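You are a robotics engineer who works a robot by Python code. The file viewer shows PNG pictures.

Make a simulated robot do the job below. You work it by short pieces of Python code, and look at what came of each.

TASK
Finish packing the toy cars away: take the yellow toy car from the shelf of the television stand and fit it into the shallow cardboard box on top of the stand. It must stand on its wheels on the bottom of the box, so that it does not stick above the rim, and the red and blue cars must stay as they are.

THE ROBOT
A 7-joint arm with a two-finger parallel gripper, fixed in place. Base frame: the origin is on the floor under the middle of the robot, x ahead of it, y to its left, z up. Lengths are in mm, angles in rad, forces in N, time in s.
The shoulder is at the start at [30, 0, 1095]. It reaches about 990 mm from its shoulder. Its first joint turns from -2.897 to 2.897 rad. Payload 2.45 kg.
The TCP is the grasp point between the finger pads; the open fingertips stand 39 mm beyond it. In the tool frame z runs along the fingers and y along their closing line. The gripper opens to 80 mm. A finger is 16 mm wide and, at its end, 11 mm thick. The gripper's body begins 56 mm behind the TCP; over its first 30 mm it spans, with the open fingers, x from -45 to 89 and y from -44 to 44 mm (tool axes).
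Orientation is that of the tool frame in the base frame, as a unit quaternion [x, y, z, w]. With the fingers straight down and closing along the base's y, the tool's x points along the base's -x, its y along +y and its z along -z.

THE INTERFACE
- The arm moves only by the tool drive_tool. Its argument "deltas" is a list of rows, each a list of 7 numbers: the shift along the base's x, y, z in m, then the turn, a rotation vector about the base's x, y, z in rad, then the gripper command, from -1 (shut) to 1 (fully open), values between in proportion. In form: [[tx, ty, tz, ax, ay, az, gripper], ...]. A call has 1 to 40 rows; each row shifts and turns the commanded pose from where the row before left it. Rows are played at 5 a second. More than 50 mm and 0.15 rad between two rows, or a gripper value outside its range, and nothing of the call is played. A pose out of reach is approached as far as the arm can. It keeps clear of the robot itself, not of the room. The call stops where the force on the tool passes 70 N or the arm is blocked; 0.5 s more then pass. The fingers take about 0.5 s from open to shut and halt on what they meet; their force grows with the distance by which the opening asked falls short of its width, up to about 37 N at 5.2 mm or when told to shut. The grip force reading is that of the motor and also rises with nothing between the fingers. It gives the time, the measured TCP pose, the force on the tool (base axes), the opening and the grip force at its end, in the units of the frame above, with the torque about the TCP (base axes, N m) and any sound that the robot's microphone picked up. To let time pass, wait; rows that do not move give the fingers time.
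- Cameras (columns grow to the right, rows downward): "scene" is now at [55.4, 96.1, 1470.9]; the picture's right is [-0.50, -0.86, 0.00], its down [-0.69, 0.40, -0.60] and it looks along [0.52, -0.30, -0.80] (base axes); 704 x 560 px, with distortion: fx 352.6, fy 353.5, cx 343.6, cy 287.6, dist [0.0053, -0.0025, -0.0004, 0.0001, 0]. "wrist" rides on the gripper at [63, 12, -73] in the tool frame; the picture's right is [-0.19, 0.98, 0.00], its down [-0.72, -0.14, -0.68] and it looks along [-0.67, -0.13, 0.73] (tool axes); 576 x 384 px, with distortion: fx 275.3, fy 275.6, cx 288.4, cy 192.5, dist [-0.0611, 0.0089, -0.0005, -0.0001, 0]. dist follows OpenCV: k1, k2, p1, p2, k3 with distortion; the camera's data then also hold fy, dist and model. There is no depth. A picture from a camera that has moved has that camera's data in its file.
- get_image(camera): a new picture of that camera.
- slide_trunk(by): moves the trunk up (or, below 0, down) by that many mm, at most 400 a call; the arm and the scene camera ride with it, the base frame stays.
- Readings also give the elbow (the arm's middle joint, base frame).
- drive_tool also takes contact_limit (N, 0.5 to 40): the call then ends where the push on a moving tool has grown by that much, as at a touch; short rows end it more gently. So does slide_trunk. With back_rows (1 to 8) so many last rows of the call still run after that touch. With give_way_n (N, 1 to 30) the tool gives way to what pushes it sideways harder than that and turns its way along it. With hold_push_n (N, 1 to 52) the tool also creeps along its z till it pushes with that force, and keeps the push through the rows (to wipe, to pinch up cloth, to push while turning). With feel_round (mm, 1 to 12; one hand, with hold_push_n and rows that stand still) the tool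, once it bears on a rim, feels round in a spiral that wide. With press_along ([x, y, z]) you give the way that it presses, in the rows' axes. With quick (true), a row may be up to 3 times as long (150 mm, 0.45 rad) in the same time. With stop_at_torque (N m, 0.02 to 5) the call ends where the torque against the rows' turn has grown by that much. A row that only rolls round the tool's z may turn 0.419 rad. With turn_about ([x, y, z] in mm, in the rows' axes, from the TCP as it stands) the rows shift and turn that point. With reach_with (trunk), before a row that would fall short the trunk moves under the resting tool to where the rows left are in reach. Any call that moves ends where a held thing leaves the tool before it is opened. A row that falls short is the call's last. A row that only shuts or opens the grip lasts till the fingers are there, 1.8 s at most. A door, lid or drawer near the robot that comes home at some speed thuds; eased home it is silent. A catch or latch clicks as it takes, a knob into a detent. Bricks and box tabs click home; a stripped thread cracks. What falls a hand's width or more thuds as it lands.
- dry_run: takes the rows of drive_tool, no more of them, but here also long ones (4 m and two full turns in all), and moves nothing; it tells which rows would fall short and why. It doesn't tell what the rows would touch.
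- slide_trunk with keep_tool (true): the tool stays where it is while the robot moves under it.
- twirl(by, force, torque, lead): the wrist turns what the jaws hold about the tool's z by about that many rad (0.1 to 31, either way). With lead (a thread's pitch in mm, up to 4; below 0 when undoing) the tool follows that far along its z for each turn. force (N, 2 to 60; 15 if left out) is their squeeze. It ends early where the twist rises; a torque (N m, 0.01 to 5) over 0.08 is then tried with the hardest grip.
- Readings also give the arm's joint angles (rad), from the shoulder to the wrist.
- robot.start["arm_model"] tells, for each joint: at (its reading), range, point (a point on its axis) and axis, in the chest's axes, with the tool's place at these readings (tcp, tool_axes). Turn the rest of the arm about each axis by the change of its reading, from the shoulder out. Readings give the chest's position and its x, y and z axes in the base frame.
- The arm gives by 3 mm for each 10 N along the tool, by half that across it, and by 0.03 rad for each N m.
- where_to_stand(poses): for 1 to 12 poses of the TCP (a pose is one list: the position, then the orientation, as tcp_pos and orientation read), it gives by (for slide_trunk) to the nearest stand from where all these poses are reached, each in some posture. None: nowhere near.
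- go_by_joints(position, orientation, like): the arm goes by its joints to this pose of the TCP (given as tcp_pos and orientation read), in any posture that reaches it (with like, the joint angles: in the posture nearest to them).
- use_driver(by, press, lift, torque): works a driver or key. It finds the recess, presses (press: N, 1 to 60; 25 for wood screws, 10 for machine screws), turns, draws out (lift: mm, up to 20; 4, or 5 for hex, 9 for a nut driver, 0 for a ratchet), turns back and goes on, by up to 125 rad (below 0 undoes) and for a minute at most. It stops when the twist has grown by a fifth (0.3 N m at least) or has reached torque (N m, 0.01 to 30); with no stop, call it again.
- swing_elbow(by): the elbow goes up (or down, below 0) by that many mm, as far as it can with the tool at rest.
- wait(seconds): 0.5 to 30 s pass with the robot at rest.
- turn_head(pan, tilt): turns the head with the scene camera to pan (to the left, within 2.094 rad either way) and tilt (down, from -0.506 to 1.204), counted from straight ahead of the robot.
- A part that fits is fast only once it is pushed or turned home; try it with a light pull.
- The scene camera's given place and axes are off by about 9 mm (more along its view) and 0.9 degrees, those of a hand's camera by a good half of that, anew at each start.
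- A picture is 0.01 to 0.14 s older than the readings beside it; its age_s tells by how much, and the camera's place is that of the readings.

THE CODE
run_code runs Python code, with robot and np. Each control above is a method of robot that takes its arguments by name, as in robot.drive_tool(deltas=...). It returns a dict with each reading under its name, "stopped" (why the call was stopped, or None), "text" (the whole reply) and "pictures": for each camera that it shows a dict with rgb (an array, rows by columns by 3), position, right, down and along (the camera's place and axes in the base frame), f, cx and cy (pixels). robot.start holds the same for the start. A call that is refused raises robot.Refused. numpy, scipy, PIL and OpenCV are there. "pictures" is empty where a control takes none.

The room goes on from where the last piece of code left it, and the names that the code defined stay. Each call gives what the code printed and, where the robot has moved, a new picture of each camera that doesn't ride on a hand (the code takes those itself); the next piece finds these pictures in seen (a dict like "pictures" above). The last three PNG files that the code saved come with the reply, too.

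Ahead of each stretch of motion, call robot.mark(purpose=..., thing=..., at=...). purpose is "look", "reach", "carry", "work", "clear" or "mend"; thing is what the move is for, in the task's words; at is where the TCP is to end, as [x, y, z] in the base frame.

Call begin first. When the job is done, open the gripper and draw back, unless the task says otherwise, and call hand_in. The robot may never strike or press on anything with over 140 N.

Request:
begin()

```text
The code runs in /workdir/runs/start0.
time: 0.0
tcp_pos: [314.9, -326.6, 966.3]
orientation: [0.0, 1.0, 0.001, 0.0]
wrist_force: [0.5, 0.6, 0.5]
wrist_torque: [0.02, -0.01, -0.04]
finger_gap: 80.1
finger_force: 0.1
joint angles: [0.855, 0.382, -0.002, 2.155, 0.002, 0.604, -0.859]
elbow: [153.9, -143.4, 1453.9]
trunk travel left (down, up): [-123.0, 417.0]
chest position: [-0.2, 0.3, 1093.8]
chest axes: [[1.0, -0.0001, -0.0003], [0.0001, 1.0, 0.0001], [0.0003, -0.0001, 1.0]]
head pan, tilt: [-0.529, 0.925]
at 0 s; pictures: scene
```

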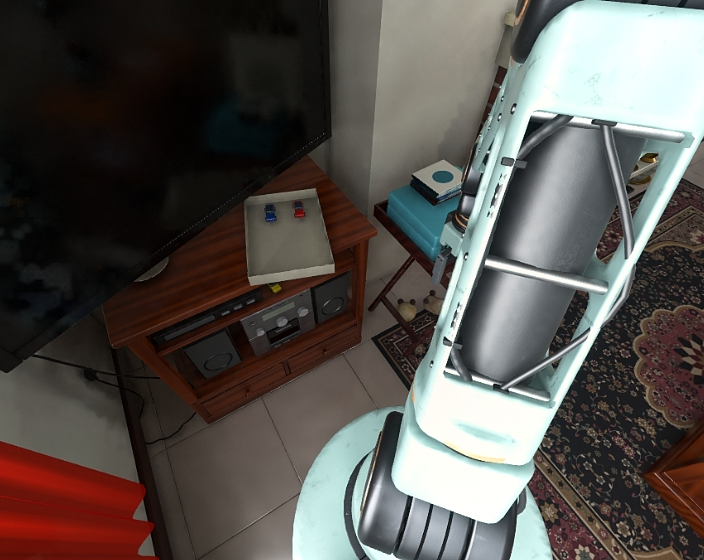

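```python
from PIL import Image
import cv2
print(robot.start.keys())
print(robot.start['text'])
print(robot.start['arm_model'])
s=robot.get_image(camera='scene'); w=robot.get_image(camera='wrist')
print(s.keys())
S=s['pictures']['scene']; W=w['pictures']['wrist']
print({k:v for k,v in S.items() if k!='rgb'})
print({k:v for k,v in W.items() if k!='rgb'})
Image.fromarray(S['rgb']).crop((120,140,400,420)).resize((1120,1120),Image.LANCZOS).save('a.png')
Image.fromarray(W['rgb']).resize((1152,768),Image.LANCZOS).save('b.png')
```

```text
dict_keys(['stopped', 'text', 'time', 'tcp_pos', 'orientation', 'wrist_force', 'wrist_torque', 'finger_gap', 'finger_force', 'joint angles', 'elbow', 'trunk travel left (down, up)', 'chest position', 'chest axes', 'head pan, tilt', 'pictures', 'arm_model'])
time: 0.0
tcp_pos: [314.9, -326.6, 966.3]
orientation: [0.0, 1.0, 0.001, 0.0]
wrist_force: [0.5, 0.6, 0.5]
wrist_torque: [0.02, -0.01, -0.04]
finger_gap: 80.1
finger_force: 0.1
joint angles: [0.855, 0.382, -0.002, 2.155, 0.002, 0.604, -0.859]
elbow: [153.9, -143.4, 1453.9]
trunk travel left (down, up): [-123.0, 417.0]
chest position: [-0.2, 0.3, 1093.8]
chest axes: [[1.0, -0.0001, -0.0003], [0.0001, 1.0, 0.0001], [0.0003, -0.0001, 1.0]]
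head pan, tilt: [-0.529, 0.925]
{'at': [0.85469, 0.38223, -0.00244, 2.15548, 0.0014, 0.60406, -0.858], 'range': [[-2.86234, 2.86234], [-1.46608, 2.05949], [-2.56563, 2.56563], [0.03491, 2.56563], [-2.86234, 2.86234], [-2.00713, 2.00713], [-3.00197, 3.00197]], 'point': [[29.8, 0.1, -172.8], [29.7, 0.1, 0.3], [59.5, -34.1, 113.2], [152.9, -141.7, 361.9], [218.8, -217.8, 285.8], [313.3, -327.2, 76.3], [313.3, -327.2, 6.3]], 'axis': [[0.0003, -0.0001, -1.0], [0.7543, 0.6565, 0.0001], [0.2446, -0.2812, 0.9279], [0.7558, 0.6548, -0.0008], [0.3715, -0.4298, -0.823], [0.7566, 0.6539, 0.0], [0.0001, 0.0, -1.0]], 'slides': [False, False, False, False, False, False, False], 'tcp': [313.3, -327.2, -127.4], 'tool_axes': [[-1.0, 0.0001, -0.0001], [0.0001, 1.0, 0.0], [0.0001, 0.0, -1.0]]}
dict_keys(['stopped', 'text', 'taken', 'pictures'])
{'position': array([  55.4,   96.1, 1470.9]), 'right': array([-5.040e-01, -8.637e-01,  1.000e-04]), 'down': array([-0.6897,  0.4024, -0.602 ]), 'along': array([ 0.5199, -0.3034, -0.7985]), 'f': 352.6, 'cx': 343.6, 'cy': 287.6, 'fy': 353.5, 'dist': array([ 0.0053, -0.0025, -0.0004,  0.0001,  0.    ]), 'model': 'radial', 'age_s': 0.032}
{'position': array([ 250.8, -316.2, 1041. ]), 'right': array([ 1.932e-01,  9.812e-01, -8.000e-04]), 'down': array([ 0.7189, -0.1409,  0.6808]), 'along': array([ 0.6678, -0.1321, -0.7325]), 'f': 275.3, 'cx': 288.4, 'cy': 192.5, 'fy': 275.6, 'dist': array([-0.0611,  0.0089, -0.0005, -0.0001,  0.    ]), 'model': 'radial', 'age_s': 0.04}
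at 0 s; pictures: a.png, b.png
```

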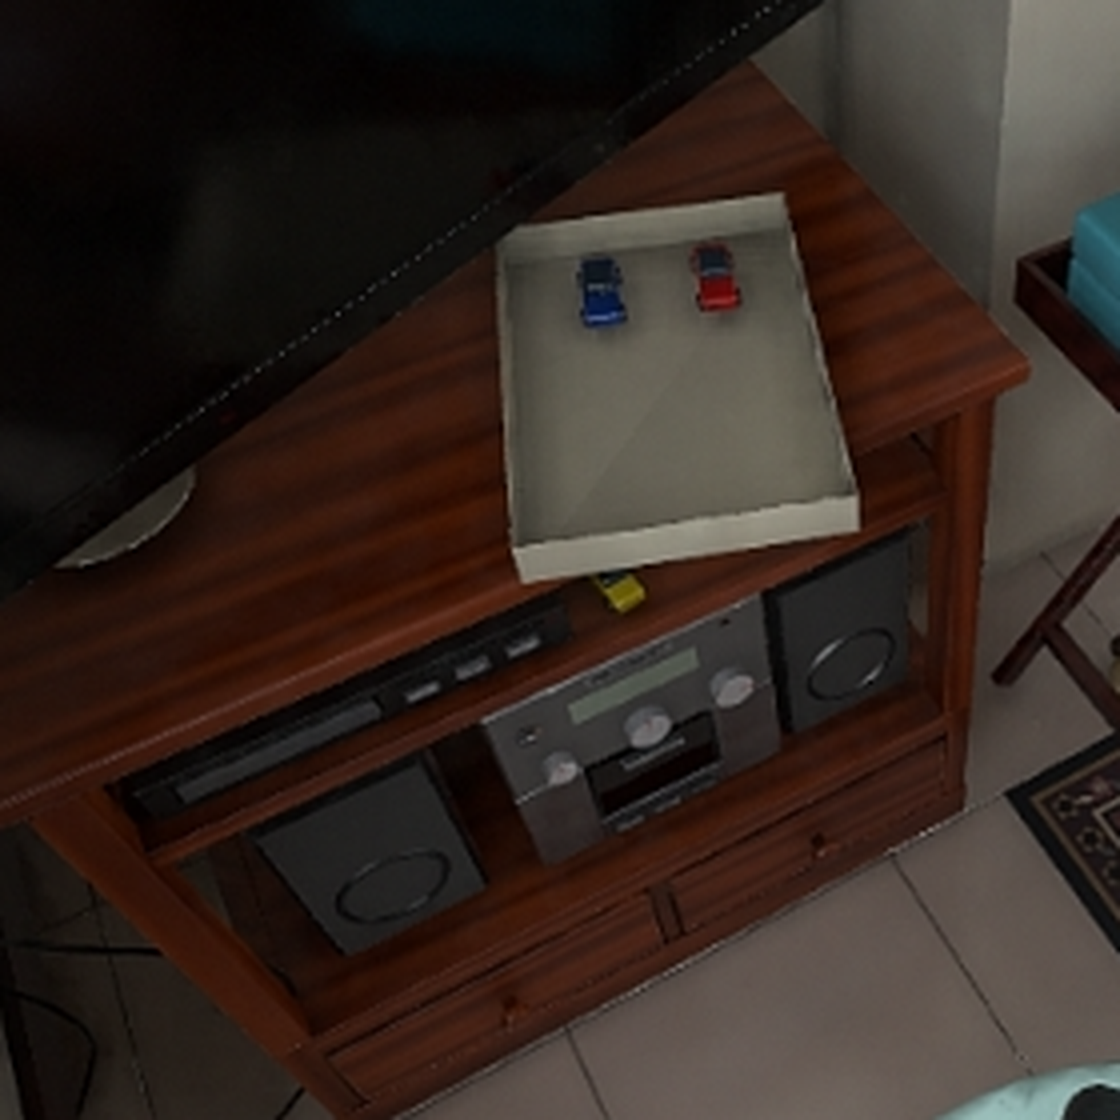

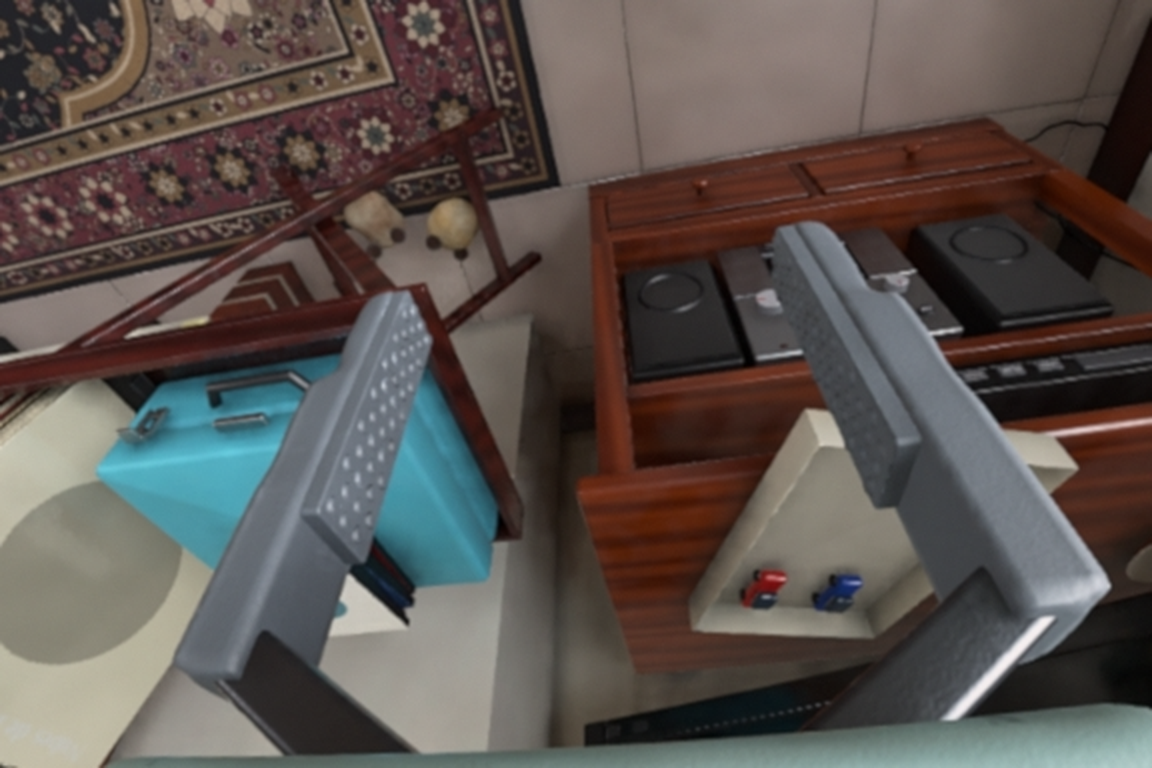

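```python
from PIL import ImageDraw
from scipy.spatial.transform import Rotation as Rot
def K(c): return np.array([[c['f'],0,c['cx']],[0,c.get('fy',c['f']),c['cy']],[0,0,1.]])
def Rc(c):
    R=np.stack([c['right'],c['down'],c['along']],1); u,_,v=np.linalg.svd(R); return u@v
def ray(c,uv):
    p=cv2.undistortPoints(np.array([[uv]],float),K(c),np.array(c['dist'],float))[0,0]
    d=Rc(c)@np.array([p[0],p[1],1.]); return np.array(c['position'],float),d/np.linalg.norm(d)
def onz(c,uv,z):
    o,d=ray(c,uv); return o+d*(z-o[2])/d[2]
def proj(c,P):
    P=np.atleast_2d(np.array(P,float)); Q=(P-c['position'])@Rc(c)
    return cv2.projectPoints(Q,np.zeros(3),np.zeros(3),K(c),np.array(c['dist'],float))[0][:,0]
def tri(*obs):
    A=np.zeros((3,3));b=np.zeros(3);rs=[ray(c,uv) for c,uv in obs]
    for o,d in rs:
        M=np.eye(3)-np.outer(d,d);A+=M;b+=M@o
    P=np.linalg.solve(A,b)
    return P.round(1),[round(float(np.linalg.norm(np.cross(P-o,d))),1) for o,d in rs]
def crop(c,box,sc,name,gamma=1.0,step=10,pts=None):
    a=c['rgb'] if isinstance(c,dict) else c
    a=(255*(a/255.)**gamma).astype(np.uint8)
    x0,y0,x1,y1=box
    im=Image.fromarray(a).crop(box).resize(((x1-x0)*sc,(y1-y0)*sc),Image.BICUBIC)
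    d=ImageDraw.Draw(im)
    for x in range((x0//step+1)*step,x1,step):
        X=(x-x0+.5)*sc; d.line([(X,0),(X,8)],fill='cyan'); d.text((X+2,8),str(x),fill='cyan')
    for y in range((y0//step+1)*step,y1,step):
        Y=(y-y0+.5)*sc; d.line([(0,Y),(8,Y)],fill='cyan'); d.text((10,Y-5),str(y),fill='cyan')
    if pts is not None:
        for u,v in pts:
            X=(u-x0+.5)*sc;Y=(v-y0+.5)*sc; d.ellipse([X-3,Y-3,X+3,Y+3],outline='lime')
    im.save(name)
S0=S;W0=W
crop(S0,(230,170,390,330),7,'a.png',0.7)
crop(W0,(280,160,560,350),5,'b.png',0.8)
crop(S0,(255,270,300,305),24,'c.png',0.7,step=5)
```

```text
at 0 s; pictures: a.png, b.png, c.png
```

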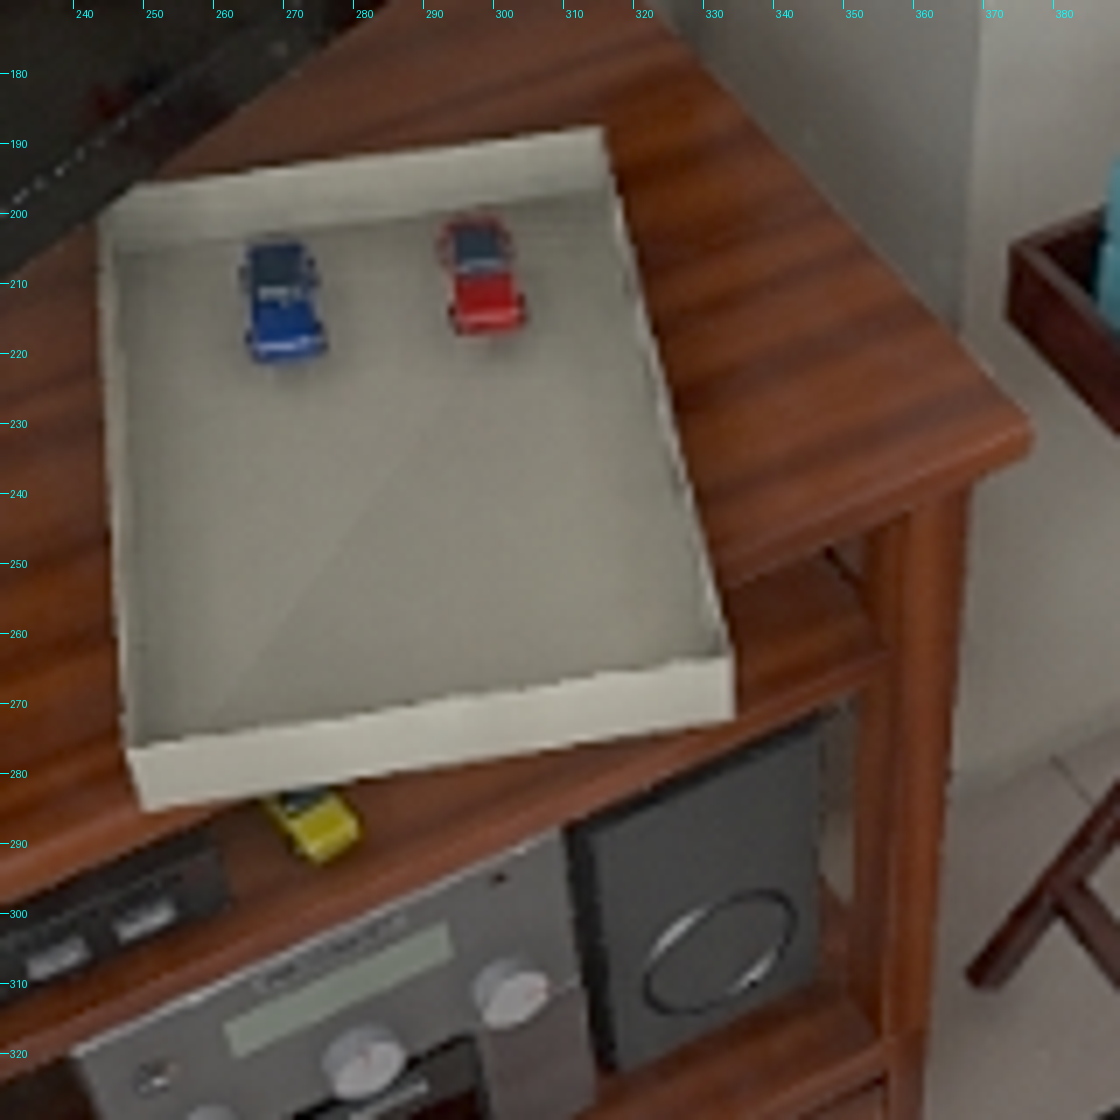

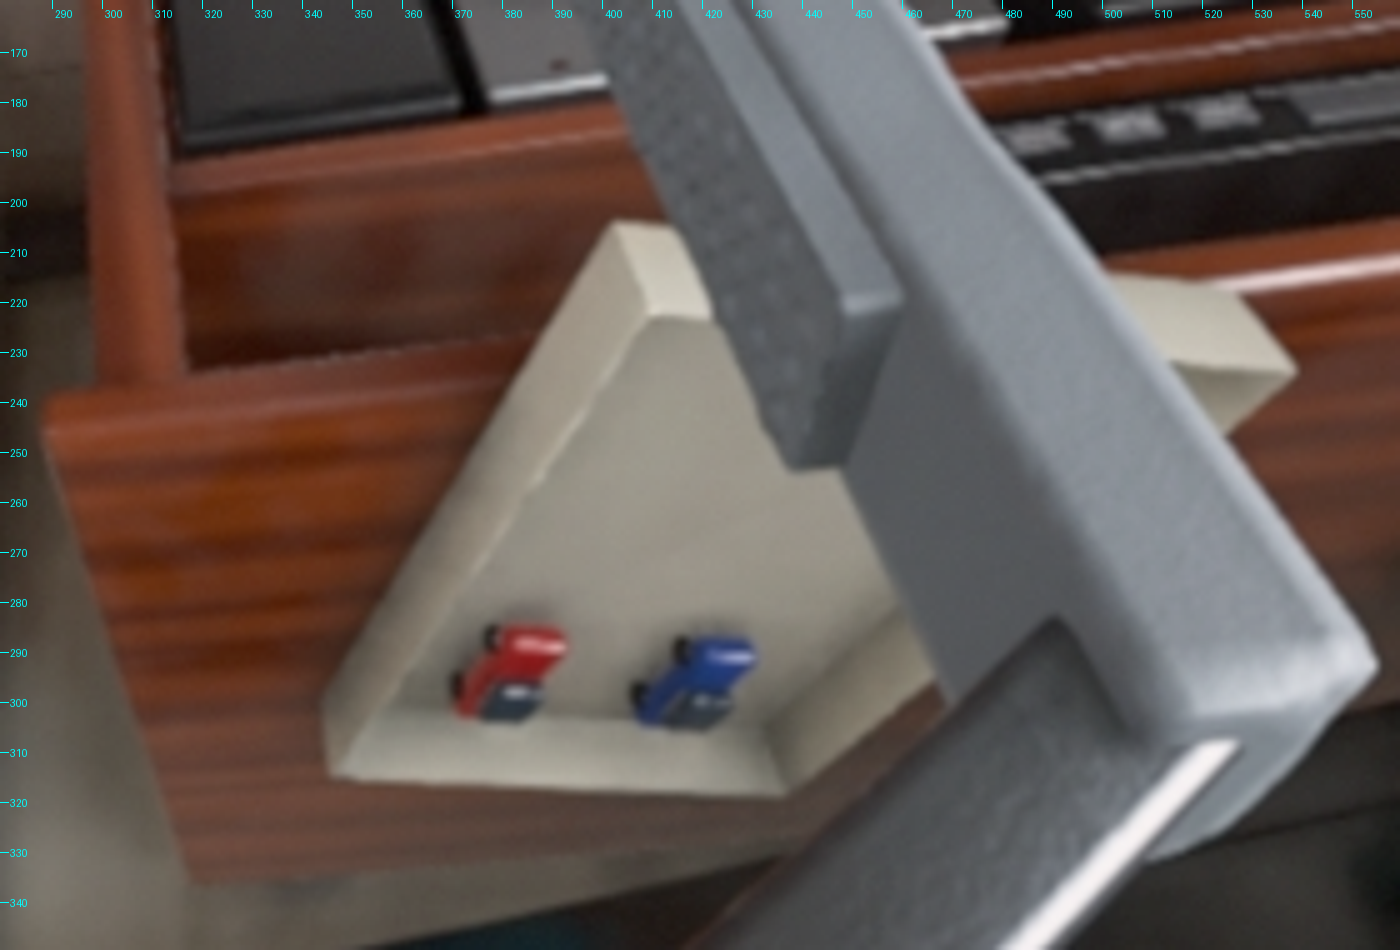

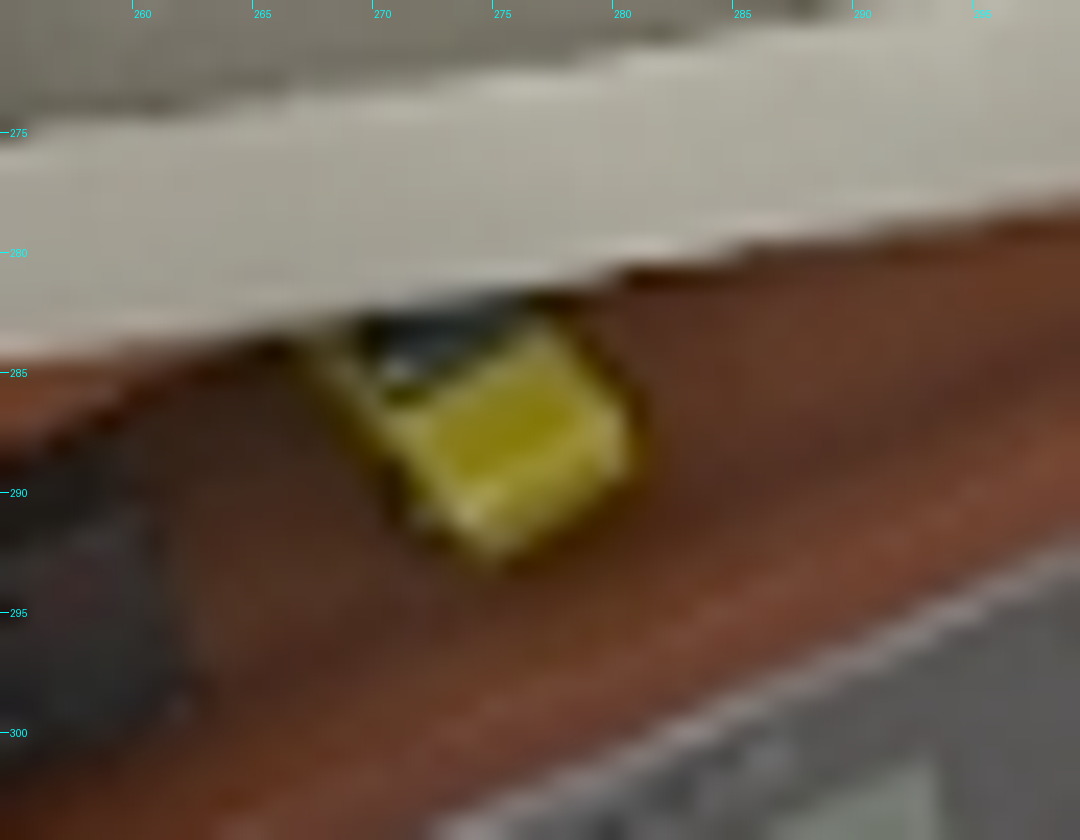

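```python
np.set_printoptions(suppress=True,precision=3,linewidth=160)
F={'box nr top':((333.9,263.1),(409.5,222.5)),'box nr bot':((334.4,272.1),(402.3,203.7)),'box nl top':((247.8,276.6),(538.9,233.7)),'box nl bot':((249.9,285.4),(526.9,217.3)),
'box fr top':((315.6,187.6),(345.7,314.7)),'top fr':((376.6,229.8),(288.5,245.5)),'top rr':((307.5,155),(317.9,335.9)),'shelf r':((355.9,263.1),(313.9,197.9)),'led':((300.6,295.1),(391.5,172.5)),
'dvd b1':((250.4,300.9),(486.5,186.5)),'dvd b2':((237.6,306.4),(505.5,184.5)),'red hood':((298.8,211.5),(385,291)),'blue hood':((269.8,216),(422.5,293)),
'knob r':((324.5,350.5),(350.3,92.5)),'knob l':((247.3,391.5),(455.5,75.5)),'spk r':((332.3,305.5),(335,145.5)),'spk l':((217.5,361.5),(494,121))}
for k,(a,b) in F.items(): print(k,*tri((S0,a),(W0,b)))
crop(S0,(90,230,390,440),4,'a.png',0.6,step=20)
crop(W0,(280,40,576,260),4,'b.png',0.7,step=20)
crop(S0,(0,0,400,400),3,'c.png',0.5,step=20)
```

```text
box nr top [ 602.2 -193.1  761.7] [1.6, 1.6]
box nr bot [ 601.4 -193.3  723. ] [0.3, 0.3]
box nl top [666.   22.5 770.7] [1.3, 1.3]
box nl bot [666.7  24.8 734.3] [1.2, 1.2]
box fr top [ 915.7 -304.5  761.1] [6.5, 6.5]
top fr [ 704.8 -403.9  698.8] [3.6, 3.6]
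top rr [1154.5 -394.2  719.7] [9.3, 9.3]
shelf r [ 727.7 -345.6  548.6] [1.7, 1.7]
led [ 749.9 -136.2  475. ] [1.0, 1.0]
dvd b1 [715.1  33.1 605.5] [1.0, 1.0]
dvd b2 [714.6  72.9 607.3] [0.5, 0.5]
red hood [ 857.8 -212.5  742.1] [3.8, 3.8]
blue hood [ 883.3 -126.7  743.6] [4.5, 4.5]
knob r [ 682.7 -180.8  113.6] [8.0, 8.0]
knob l [673.9 165.3 132.3] [5.2, 5.2]
spk r [ 762.4 -265.1  294.8] [3.4, 3.4]
spk l [743.2 207.3 322.5] [2.5, 2.5]
at 0 s; pictures: a.png, b.png, c.png
```

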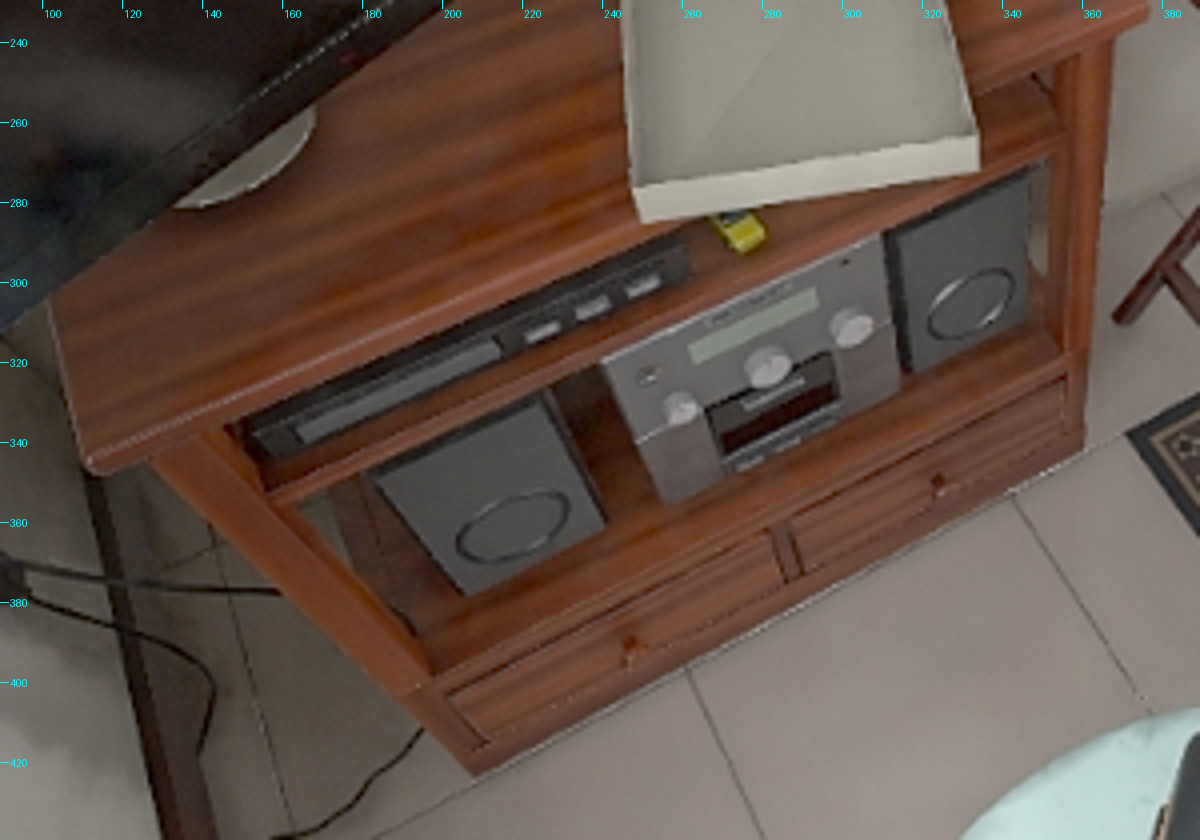

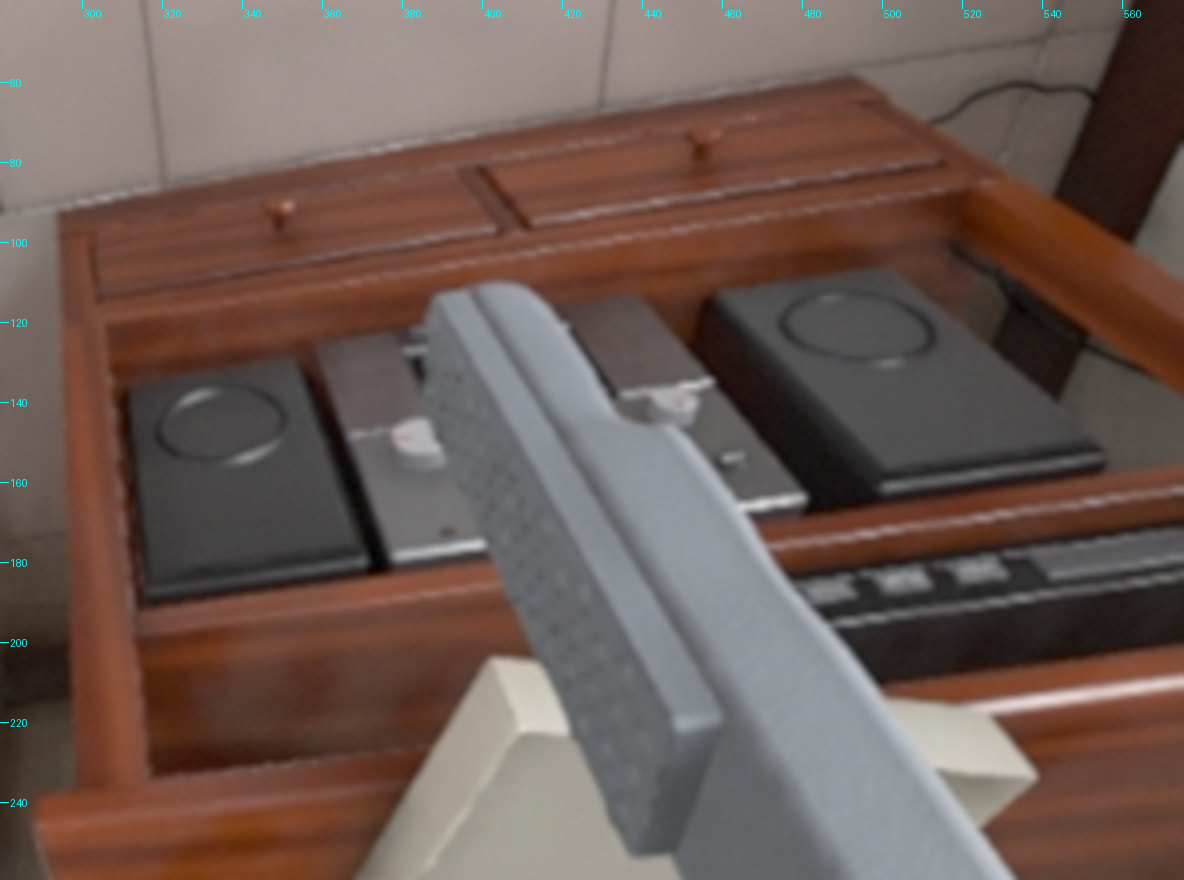

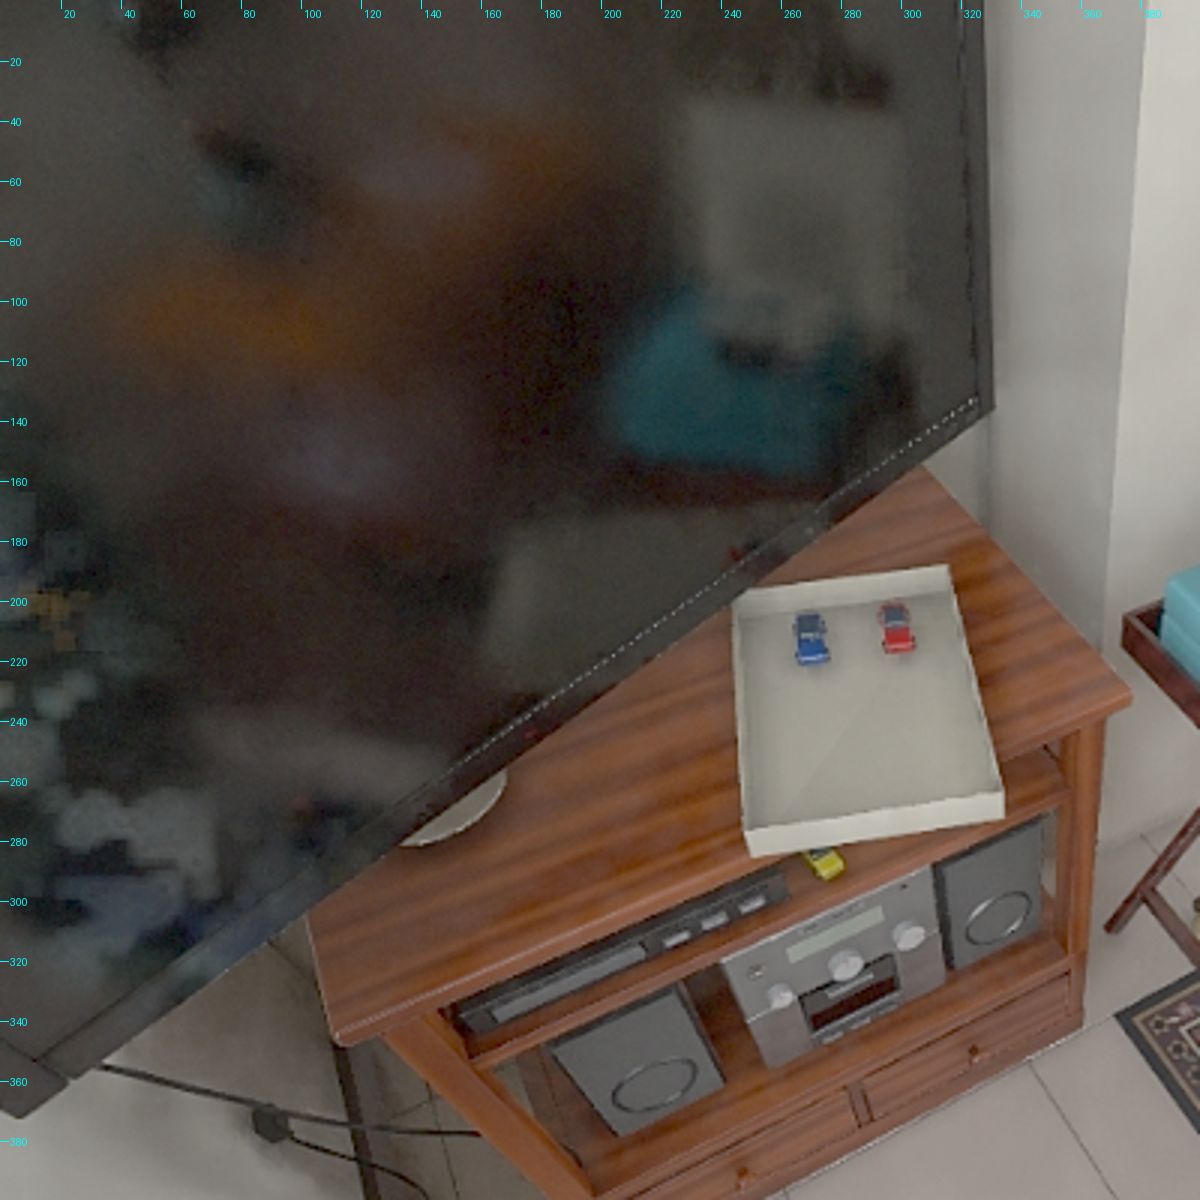

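```python
from scipy.optimize import least_squares
def avg_img(cam,n=6):
    ims=[robot.get_image(camera=cam)['pictures'][cam] for _ in range(n)]
    c=dict(ims[-1]); c['rgb']=np.mean([i['rgb'].astype(float) for i in ims],0).round().astype(np.uint8); return c
S0=avg_img('scene');W0=avg_img('wrist')
def corr(c,p):
    R=Rc(c); R2=R@Rot.from_rotvec(p[3:6]).as_matrix(); d=dict(c)
    d['position']=np.array(c['position'])+R@p[:3]; d['right'],d['down'],d['along']=R2.T; return d
F.update({'f1':((360.5,342.3),(294.5,92)),'f2':((208,423.8),(493.3,58.3)),'f3':((342,352.8),(320,86.5)),'f4':((261,395.8),(430,66.3)),'f5':((371.3,337.8),(278.5,92.5)),
 'st tl':((239.8,319.5),(481,165)),'st tr':((309.3,287.5),(377.3,179.5)),'tv':((331,136),(292.5,361.5))})
F.pop('top rr',None)
names=list(F)
X0=np.array([tri((S0,F[k][0]),(W0,F[k][1]))[0] for k in names])
def res(v):
    ps,pw=v[:6],v[6:12];X=v[12:].reshape(-1,3);D=dict(zip(names,X))
    r=[(proj(corr(S0,ps),X)-np.array([F[k][0] for k in names])).ravel()/0.6,(proj(corr(W0,pw),X)-np.array([F[k][1] for k in names])).ravel()/0.6,
       ps[:3]/np.array([4,4,7]),ps[3:]/0.009,pw[:3]/3,pw[3:]/0.005]
    r.append([D[k][2]/2 for k in ['f1','f2','f3','f4','f5']])
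    r.append([(D[a][2]-D[b][2])/1 for a,b in [('box nr top','box nl top'),('box nr top','box fr top'),('box nr bot','box nl bot'),('knob r','knob l'),('st tl','st tr'),('red hood','blue hood'),('dvd b1','dvd b2')]])
    return np.concatenate(r)
o=least_squares(res,np.r_[np.zeros(12),X0.ravel()],loss='soft_l1',x_scale='jac')
ps,pw=o.x[:6],o.x[6:12];print(ps,pw,o.cost)
for k,x in zip(names,o.x[12:].reshape(-1,3)):print(k,x.round(0))
Sc=corr(S0,ps);Wc=corr(W0,pw)
crop(W0,(80,130,240,384),5,'a.png',0.7)
crop(W0,(370,100,576,384),4,'b.png',0.7)
crop(S0,(400,130,500,330),6,'c.png',0.7)
```

```text
[  1.102  -1.058 -30.78   -0.002   0.01    0.003] [ 0.475 -1.002  2.098 -0.001 -0.001 -0.003] 9.061680937175598
box nr top [ 591. -198.  770.]
box nr bot [ 589. -198.  734.]
box nl top [665.  20. 770.]
box nl bot [665.  22. 734.]
box fr top [ 903. -308.  770.]
top fr [ 677. -400.  723.]
shelf r [ 700. -345.  577.]
led [ 737. -142.  487.]
dvd b1 [711.  30. 606.]
dvd b2 [713.  71. 606.]
red hood [ 848. -217.  749.]
blue hood [ 877. -131.  749.]
knob r [ 669. -186.  127.]
knob l [670. 163. 127.]
spk r [ 740. -268.  322.]
spk l [742. 207. 317.]
f1 [ 683. -381.    0.]
f2 [684. 358.   0.]
f3 [ 680. -280.   -0.]
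f4 [678. 127.   0.]
f5 [ 675. -441.   -0.]
st tl [742.  79. 499.]
st tr [ 743. -180.  499.]
tv [1079. -467.  815.]
at 0 s; pictures: a.png, b.png, c.png
```

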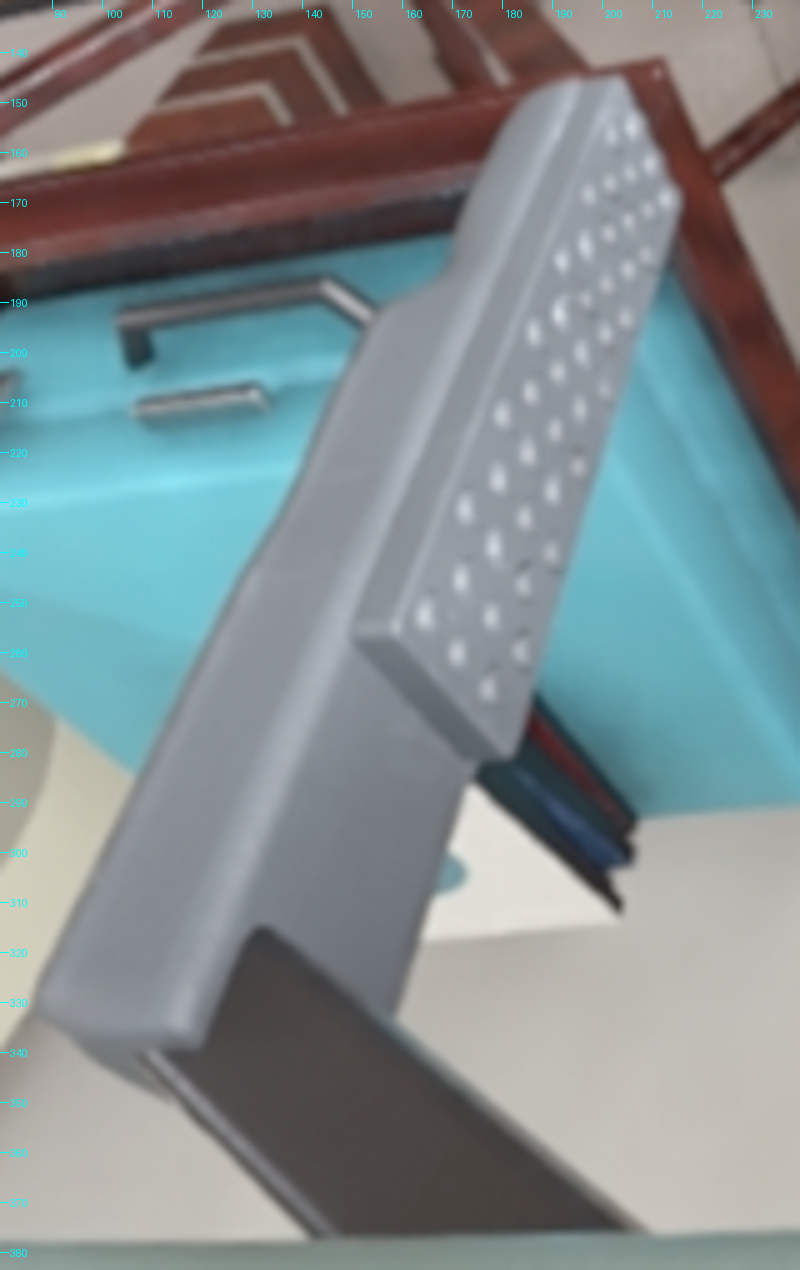

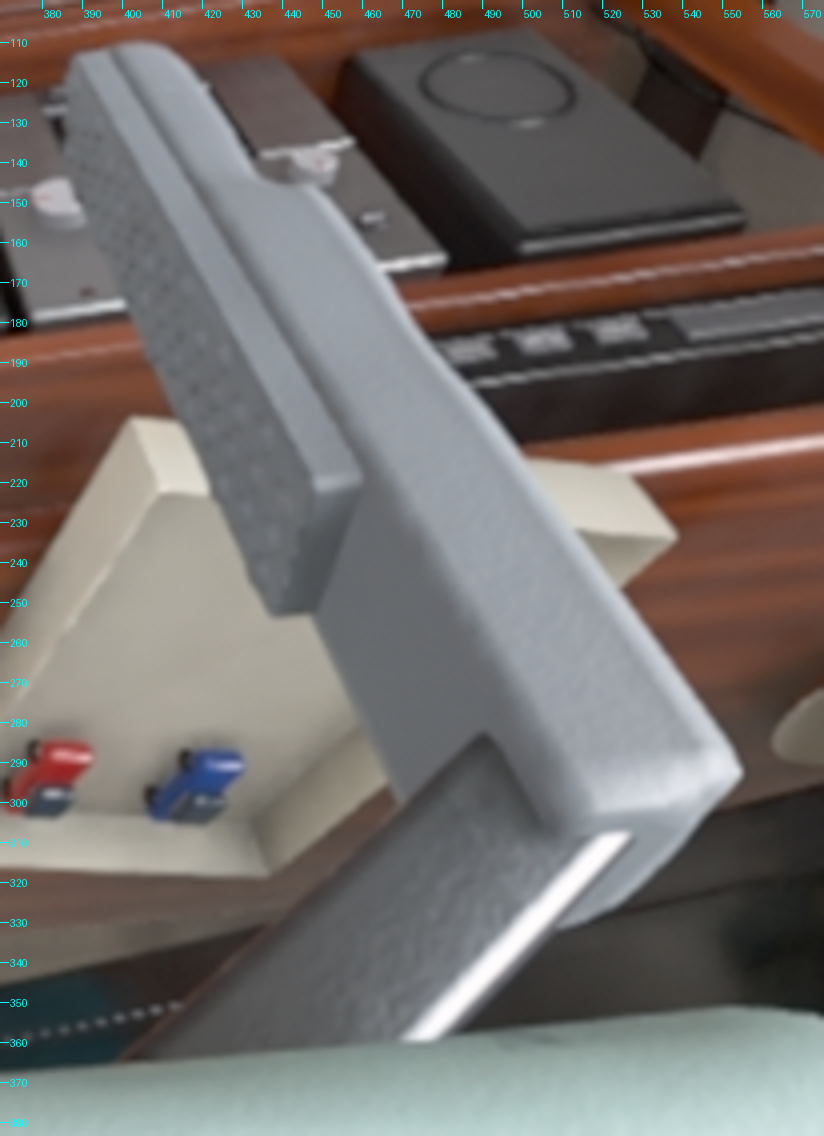

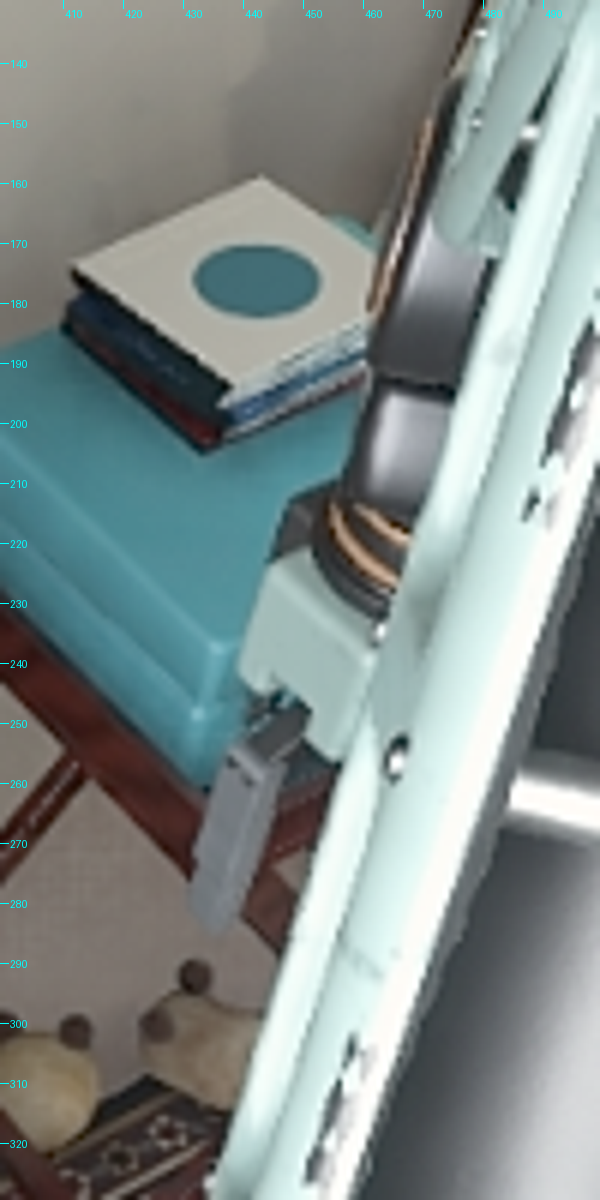

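```python
o=least_squares(res,np.r_[np.zeros(12),X0.ravel()],x_scale='jac')
ps,pw=o.x[:6],o.x[6:12];print(ps,pw,o.cost)
for k,x in zip(names,o.x[12:].reshape(-1,3)):print(k,x.round(0),end='; ')
Sc=corr(S0,ps);Wc=corr(W0,pw)
print()
for z in (585,595):
    print(z,[onz(Sc,p,z).round(0) for p in [(273.8,290.7),(280.2,287),(268,284),(277.3,283.3)]])
print('shelf edge',[onz(Sc,p,575).round(0) for p in [(355.9,263.1),(157,353),(262.5,299),(160,343.5)]])
print('top edge',[onz(Sc,p,730).round(0) for p in [(376.6,229.8),(111,345),(200,305.5)]])
print('tv',[onz(Sc,p,815).round(0) for p in [(331,136),(7,372)]])
print('blue',[onz(Sc,p,748).round(0) for p in [(265.5,219.3),(275,218.3),(264.3,203.7),(273.3,203)]])
R0=Rot.from_quat(robot.start['orientation']).as_matrix();P0=np.array(robot.start['tcp_pos'])
def intool(c,uv,R,P,y):
    o,d=ray(c,uv);o=R.T@(o-P);d=R.T@d; return (o+d*(y-o[1])/d[1]).round(1)
print(R0.T@(W0['position']-P0))
for uv in [(203.5,144.5),(215.5,170),(159,256),(182,280)]: print(intool(W0,uv,R0,P0,-40))
for uv in [(387,115),(386,145),(448,220),(437.5,253)]: print(intool(W0,uv,R0,P0,40))
print(proj(Sc,[P0+R0@np.array([0,45,39])]),proj(S0,[P0+R0@np.array([0,45,39])]))
```

```text
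[  2.835  -1.835 -19.523  -0.003   0.011   0.002] [ 1.073 -2.176  4.961 -0.001 -0.004 -0.004] 13.281796164539792
box nr top [ 589. -200.  769.]; box nr bot [ 587. -200.  733.]; box nl top [662.  15. 769.]; box nl bot [662.  18. 733.]; box fr top [ 897. -309.  769.]; top fr [ 675. -401.  722.]; shelf r [ 698. -346.  577.]; led [ 733. -145.  488.]; dvd b1 [708.  25. 606.]; dvd b2 [710.  65. 606.]; red hood [ 843. -219.  748.]; blue hood [ 871. -135.  748.]; knob r [ 667. -189.  130.]; knob l [668. 157. 130.]; spk r [ 737. -270.  323.]; spk l [739. 200. 319.]; f1 [ 682. -384.    0.]; f2 [683. 351.   0.]; f3 [ 679. -283.   -0.]; f4 [677. 122.   1.]; f5 [ 674. -443.   -0.]; st tl [739.  73. 500.]; st tr [ 740. -183.  500.]; tv [1070. -466.  814.]; 
585 [array([725., -55., 585.]), array([728., -79., 585.]), array([759., -50., 585.]), array([746., -77., 585.])]
595 [array([717., -54., 595.]), array([720., -77., 595.]), array([751., -49., 595.]), array([738., -75., 595.])]
shelf edge [array([ 698., -346.,  575.]), array([698., 316., 575.]), array([720., -13., 575.]), array([725., 301., 575.])]
top edge [array([ 669., -396.,  730.]), array([664., 368., 730.]), array([668., 152., 730.])]
tv [array([1067., -463.,  815.]), array([636., 526., 815.])]
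blue [array([ 863., -116.,  748.]), array([ 853., -143.,  748.]), array([ 932., -142.,  748.]), array([ 921., -168.,  748.])]
[ 64.1    10.549 -74.679]
[  5.3 -40.   29.2]
[ -9.5 -40.   29.2]
[  4.9 -40.  -29.2]
[ -9.8 -40.  -28.8]
[ 4.2 40.  29.5]
[-10.4  40.   29. ]
[  5.9  40.  -29.5]
[ -8.8  40.  -29.4]
[[436.094 285.4  ]] [[444.418 285.648]]
at 0 s; pictures: none, as the robot has not moved
```

```python
from scipy.spatial.transform import Slerp
def ori(pitch,yaw):
    t=np.radians(pitch); z=np.array([np.cos(t),0,-np.sin(t)]); y=np.array([0,1.,0]); x=np.cross(y,z)
    return Rot.from_euler('z',yaw,degrees=True)*Rot.from_matrix(np.stack([x,y,z],1))
cur={'p':P0.copy(),'r':Rot.from_quat(robot.start['orientation']),'g':1.0}
def plan(ctrl,r1,g1=None,n=None,st=None,step=35,rs=(0,1)):
    st=st or cur; g1=st['g'] if g1 is None else g1
    C=np.array([st['p']]+list(ctrl),float)
    def bez(t):
        Q=C.copy()
        while len(Q)>1: Q=Q[:-1]*(1-t)+Q[1:]*t
        return Q[0]
    ts=np.linspace(0,1,300);B=np.array([bez(t) for t in ts]);L=np.r_[0,np.cumsum(np.linalg.norm(np.diff(B,axis=0),axis=1))]
    ang=(r1*st['r'].inv()).magnitude()
    n=n or int(max(2,np.ceil(1.5*L[-1]/step),np.ceil(1.5*ang/(rs[1]-rs[0])/0.12)))
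    u=np.linspace(0,1,n+1);u=u*u*(3-2*u)
    Ps=np.array([[np.interp(a*L[-1],L,B[:,k]) for k in range(3)] for a in u])
    Rs=Slerp([0,1],Rot.concatenate([st['r'],r1]))(np.clip((u-rs[0])/(rs[1]-rs[0]),0,1))
    rows=[[*map(float,(Ps[i+1]-Ps[i])/1000),*map(float,(Rs[i+1]*Rs[i].inv()).as_rotvec()),float(g1)] for i in range(n)]
    return rows,{'p':Ps[-1],'r':r1,'g':g1},Ps,Rs
def go(ctrl,r1,g1=None,n=None,step=35,rs=(0,1),**kw):
    global last
    rows,e,_,_=plan(ctrl,r1,g1,n,step=step,rs=rs)
    last=robot.drive_tool(deltas=rows,**kw)
    cur.update(p=np.array(last['tcp_pos']),r=Rot.from_quat(last['orientation']),g=e['g'])
    print(last['text']); return last
r1,e1,Ps,_=plan([(380,-190,830),(480,-112,725)],ori(32,6),0.3)
r2,e2,_,_=plan([(530,-92,660),(620,-80,635)],ori(27,6),st=e1)
r3,e3,_,_=plan([(728,-66,607)],ori(27,6),st=e2)
print(len(r1),len(r2),len(r3))
print(robot.dry_run(deltas=r1)['text'])
print(robot.dry_run(deltas=r1+r2+r3)['text'])
```

```text
16 8 5
every row is in reach
every row is in reach
at 0 s; pictures: scene
```

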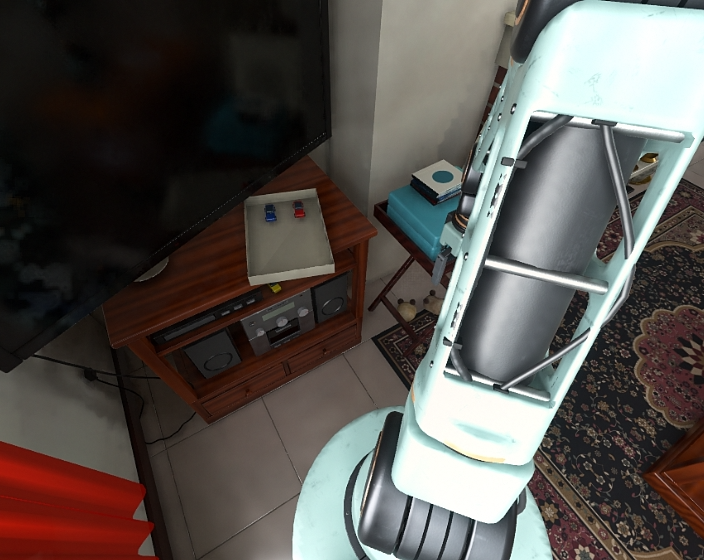

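```python
M=robot.start['arm_model'];q0=np.array(M['at']);CH=np.array(robot.start['chest position'])
def fk(q,ch=CH):
    R=np.eye(3);t=np.zeros(3);pts=[]
    for i in range(7):
        p=np.array(M['point'][i]);a=np.array(M['axis'][i]);pts.append(R@p+t+ch)
        Ri=Rot.from_rotvec(a/np.linalg.norm(a)*(q[i]-q0[i])).as_matrix()
        t=t+R@(p-Ri@p);R=R@Ri
    return R@np.array(M['tcp'])+t+ch,Rot.from_matrix(R@np.array(M['tool_axes']).T),np.array(pts)
lo,hi=np.array(M['range']).T
def ik(p,r,qi,q3):
    def f(q):
        P,R,_=fk(q);return np.r_[P-p,300*(R*r.inv()).as_rotvec(),30*(q[2]-q3)]
    o=least_squares(f,qi,bounds=(lo,hi));return o.x,o.cost
for q3 in (-0.3,0,0.3):
  for p,r in [((480,-112,725),ori(32,6)),((728,-66,607),ori(27,6)),((520,-90,700),ori(27,0)),((670,-108,850),ori(27,-19)),((670,-108,765),ori(27,-19))]:
    q,c=ik(np.array(p),r,[0.4,1.3,0,1.8,0,-1,0],q3);print(q3,p,q.round(2),round(c,2),fk(q)[2][3].round(0))
```

```text
-0.3 (480, -112, 725) [ 0.09  1.26 -0.3   2.27 -0.4  -1.46  0.15] 0.0 [ 425.  -48. 1181.]
-0.3 (728, -66, 607) [-0.06  1.6  -0.3   1.36 -0.2  -0.95  0.37] 0.0 [ 434.   14. 1044.]
-0.3 (520, -90, 700) [-0.07  1.36 -0.3   2.15 -0.13 -1.48  0.28] 0.0 [ 434.   16. 1141.]
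-0.3 (670, -108, 850) [-0.15  0.98 -0.3   1.98  0.2  -0.84  0.23] 0.0 [ 385.   42. 1290.]
-0.3 (670, -108, 765) [-0.15  1.19 -0.3   1.87  0.24 -0.92  0.28] 0.0 [ 417.   49. 1212.]
0 (480, -112, 725) [ 0.44  1.21 -0.    2.27 -0.47 -1.31 -0.18] 0.0 [ 386. -166. 1199.]
0 (728, -66, 607) [ 0.16  1.57  0.    1.36 -0.31 -0.89  0.07] 0.0 [ 430.  -66. 1057.]
0 (520, -90, 700) [ 0.28  1.31  0.    2.15 -0.26 -1.41 -0.09] 0.0 [ 415. -112. 1160.]
0 (670, -108, 850) [ 0.1   0.95  0.    1.98  0.26 -0.89 -0.06] 0.0 [ 380.  -36. 1299.]
0 (670, -108, 765) [ 0.1   1.15  0.    1.87  0.24 -0.98 -0.03] 0.0 [ 414.  -40. 1224.]
0.3 (480, -112, 725) [ 0.78  1.26  0.3   2.27 -0.49 -1.14 -0.51] 0.0 [ 320. -272. 1181.]
0.3 (728, -66, 607) [ 0.39  1.6   0.3   1.36 -0.39 -0.81 -0.23] 0.0 [ 408. -142. 1044.]
0.3 (520, -90, 700) [ 0.64  1.36  0.3   2.15 -0.35 -1.3  -0.45] 0.0 [ 362. -230. 1141.]
0.3 (670, -108, 850) [ 0.36  0.98  0.3   1.98  0.3  -0.95 -0.33] 0.0 [ 368. -114. 1290.]
0.3 (670, -108, 765) [ 0.36  1.19  0.3   1.87  0.23 -1.04 -0.33] 0.0 [ 398. -128. 1212.]
at 0 s; pictures: none, as the robot has not moved
```

```python
A=np.array([480,-112,725.]);RA=ori(32,6)
qa,c=ik(A,RA,[0.4,1.3,0,1.8,0,-1,0],0.3)
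for u in np.linspace(0,1,9):
    P,R,pts=fk(q0+(qa-q0)*u);print(P.round(0),R.as_matrix()[:,2].round(2),pts[5].round(0),pts[3].round(0))
```

```text
[ 313. -327.  966.] [ 0. -0. -1.] [ 313. -327. 1170.] [ 153. -141. 1456.]
[ 340. -331.  917.] [ 0.06 -0.07 -1.  ] [ 327. -316. 1119.] [ 181. -168. 1433.]
[ 368. -324.  870.] [ 0.15 -0.12 -0.98] [ 337. -300. 1070.] [ 207. -192. 1406.]
[ 395. -307.  827.] [ 0.26 -0.13 -0.96] [ 342. -280. 1022.] [ 232. -214. 1375.]
[ 421. -280.  790.] [ 0.38 -0.12 -0.92] [ 343. -256.  976.] [ 255. -232. 1342.]
[ 444. -244.  760.] [ 0.51 -0.07 -0.86] [ 340. -228.  934.] [ 275. -247. 1305.]
[ 462. -201.  739.] [ 0.64 -0.02 -0.77] [ 333. -198.  896.] [ 293. -259. 1265.]
[ 474. -156.  727.] [ 0.75  0.04 -0.66] [ 322. -165.  862.] [ 308. -267. 1224.]
[ 480. -112.  725.] [ 0.84  0.09 -0.53] [ 308. -130.  833.] [ 320. -272. 1181.]
at 0 s; pictures: none, as the robot has not moved
```

```python
robot.mark(purpose='reach',thing='yellow toy car',at=[728,-66,607])
last=robot.go_by_joints(position=A.tolist(),orientation=RA.as_quat().tolist(),like=qa.tolist())
print(last['text'])
cur.update(p=np.array(last['tcp_pos']),r=Rot.from_quat(last['orientation']))
S1=avg_img('scene');W1=avg_img('wrist');T1=dict(cur)
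print({k:v for k,v in S1.items() if k!='rgb'})
crop(W1,(0,0,576,384),3,'a.png',0.7,step=20)
```

```text
time: 3.3
tcp_pos: [479.3, -112.9, 724.1]
orientation: [-0.047, 0.874, 0.025, 0.484]
wrist_force: [0.4, 0.9, -0.2]
wrist_torque: [-0.02, 0.0, 0.01]
finger_gap: 80.1
finger_force: 0.1
joint angles: [0.77, 1.26, 0.29, 2.265, -0.494, -1.148, -0.499]
elbow: [323.6, -269.5, 1182.0]
trunk travel left (down, up): [-123.0, 417.0]
chest position: [1.1, 0.5, 1094.5]
chest axes: [[1.0, -0.0001, -0.0003], [0.0001, 1.0, 0.0001], [0.0003, -0.0001, 1.0]]
head pan, tilt: [-0.529, 0.925]
{'position': array([  55.5,   96.1, 1470.3]), 'right': array([-0.504, -0.864,  0.   ]), 'down': array([-0.69 ,  0.402, -0.602]), 'along': array([ 0.52 , -0.303, -0.798]), 'f': 352.6, 'cx': 343.6, 'cy': 287.6, 'fy': 353.5, 'dist': array([ 0.005, -0.003, -0.   ,  0.   ,  0.   ]), 'model': 'radial', 'age_s': 0.044}
at 3 s; pictures: scene, a.png
```

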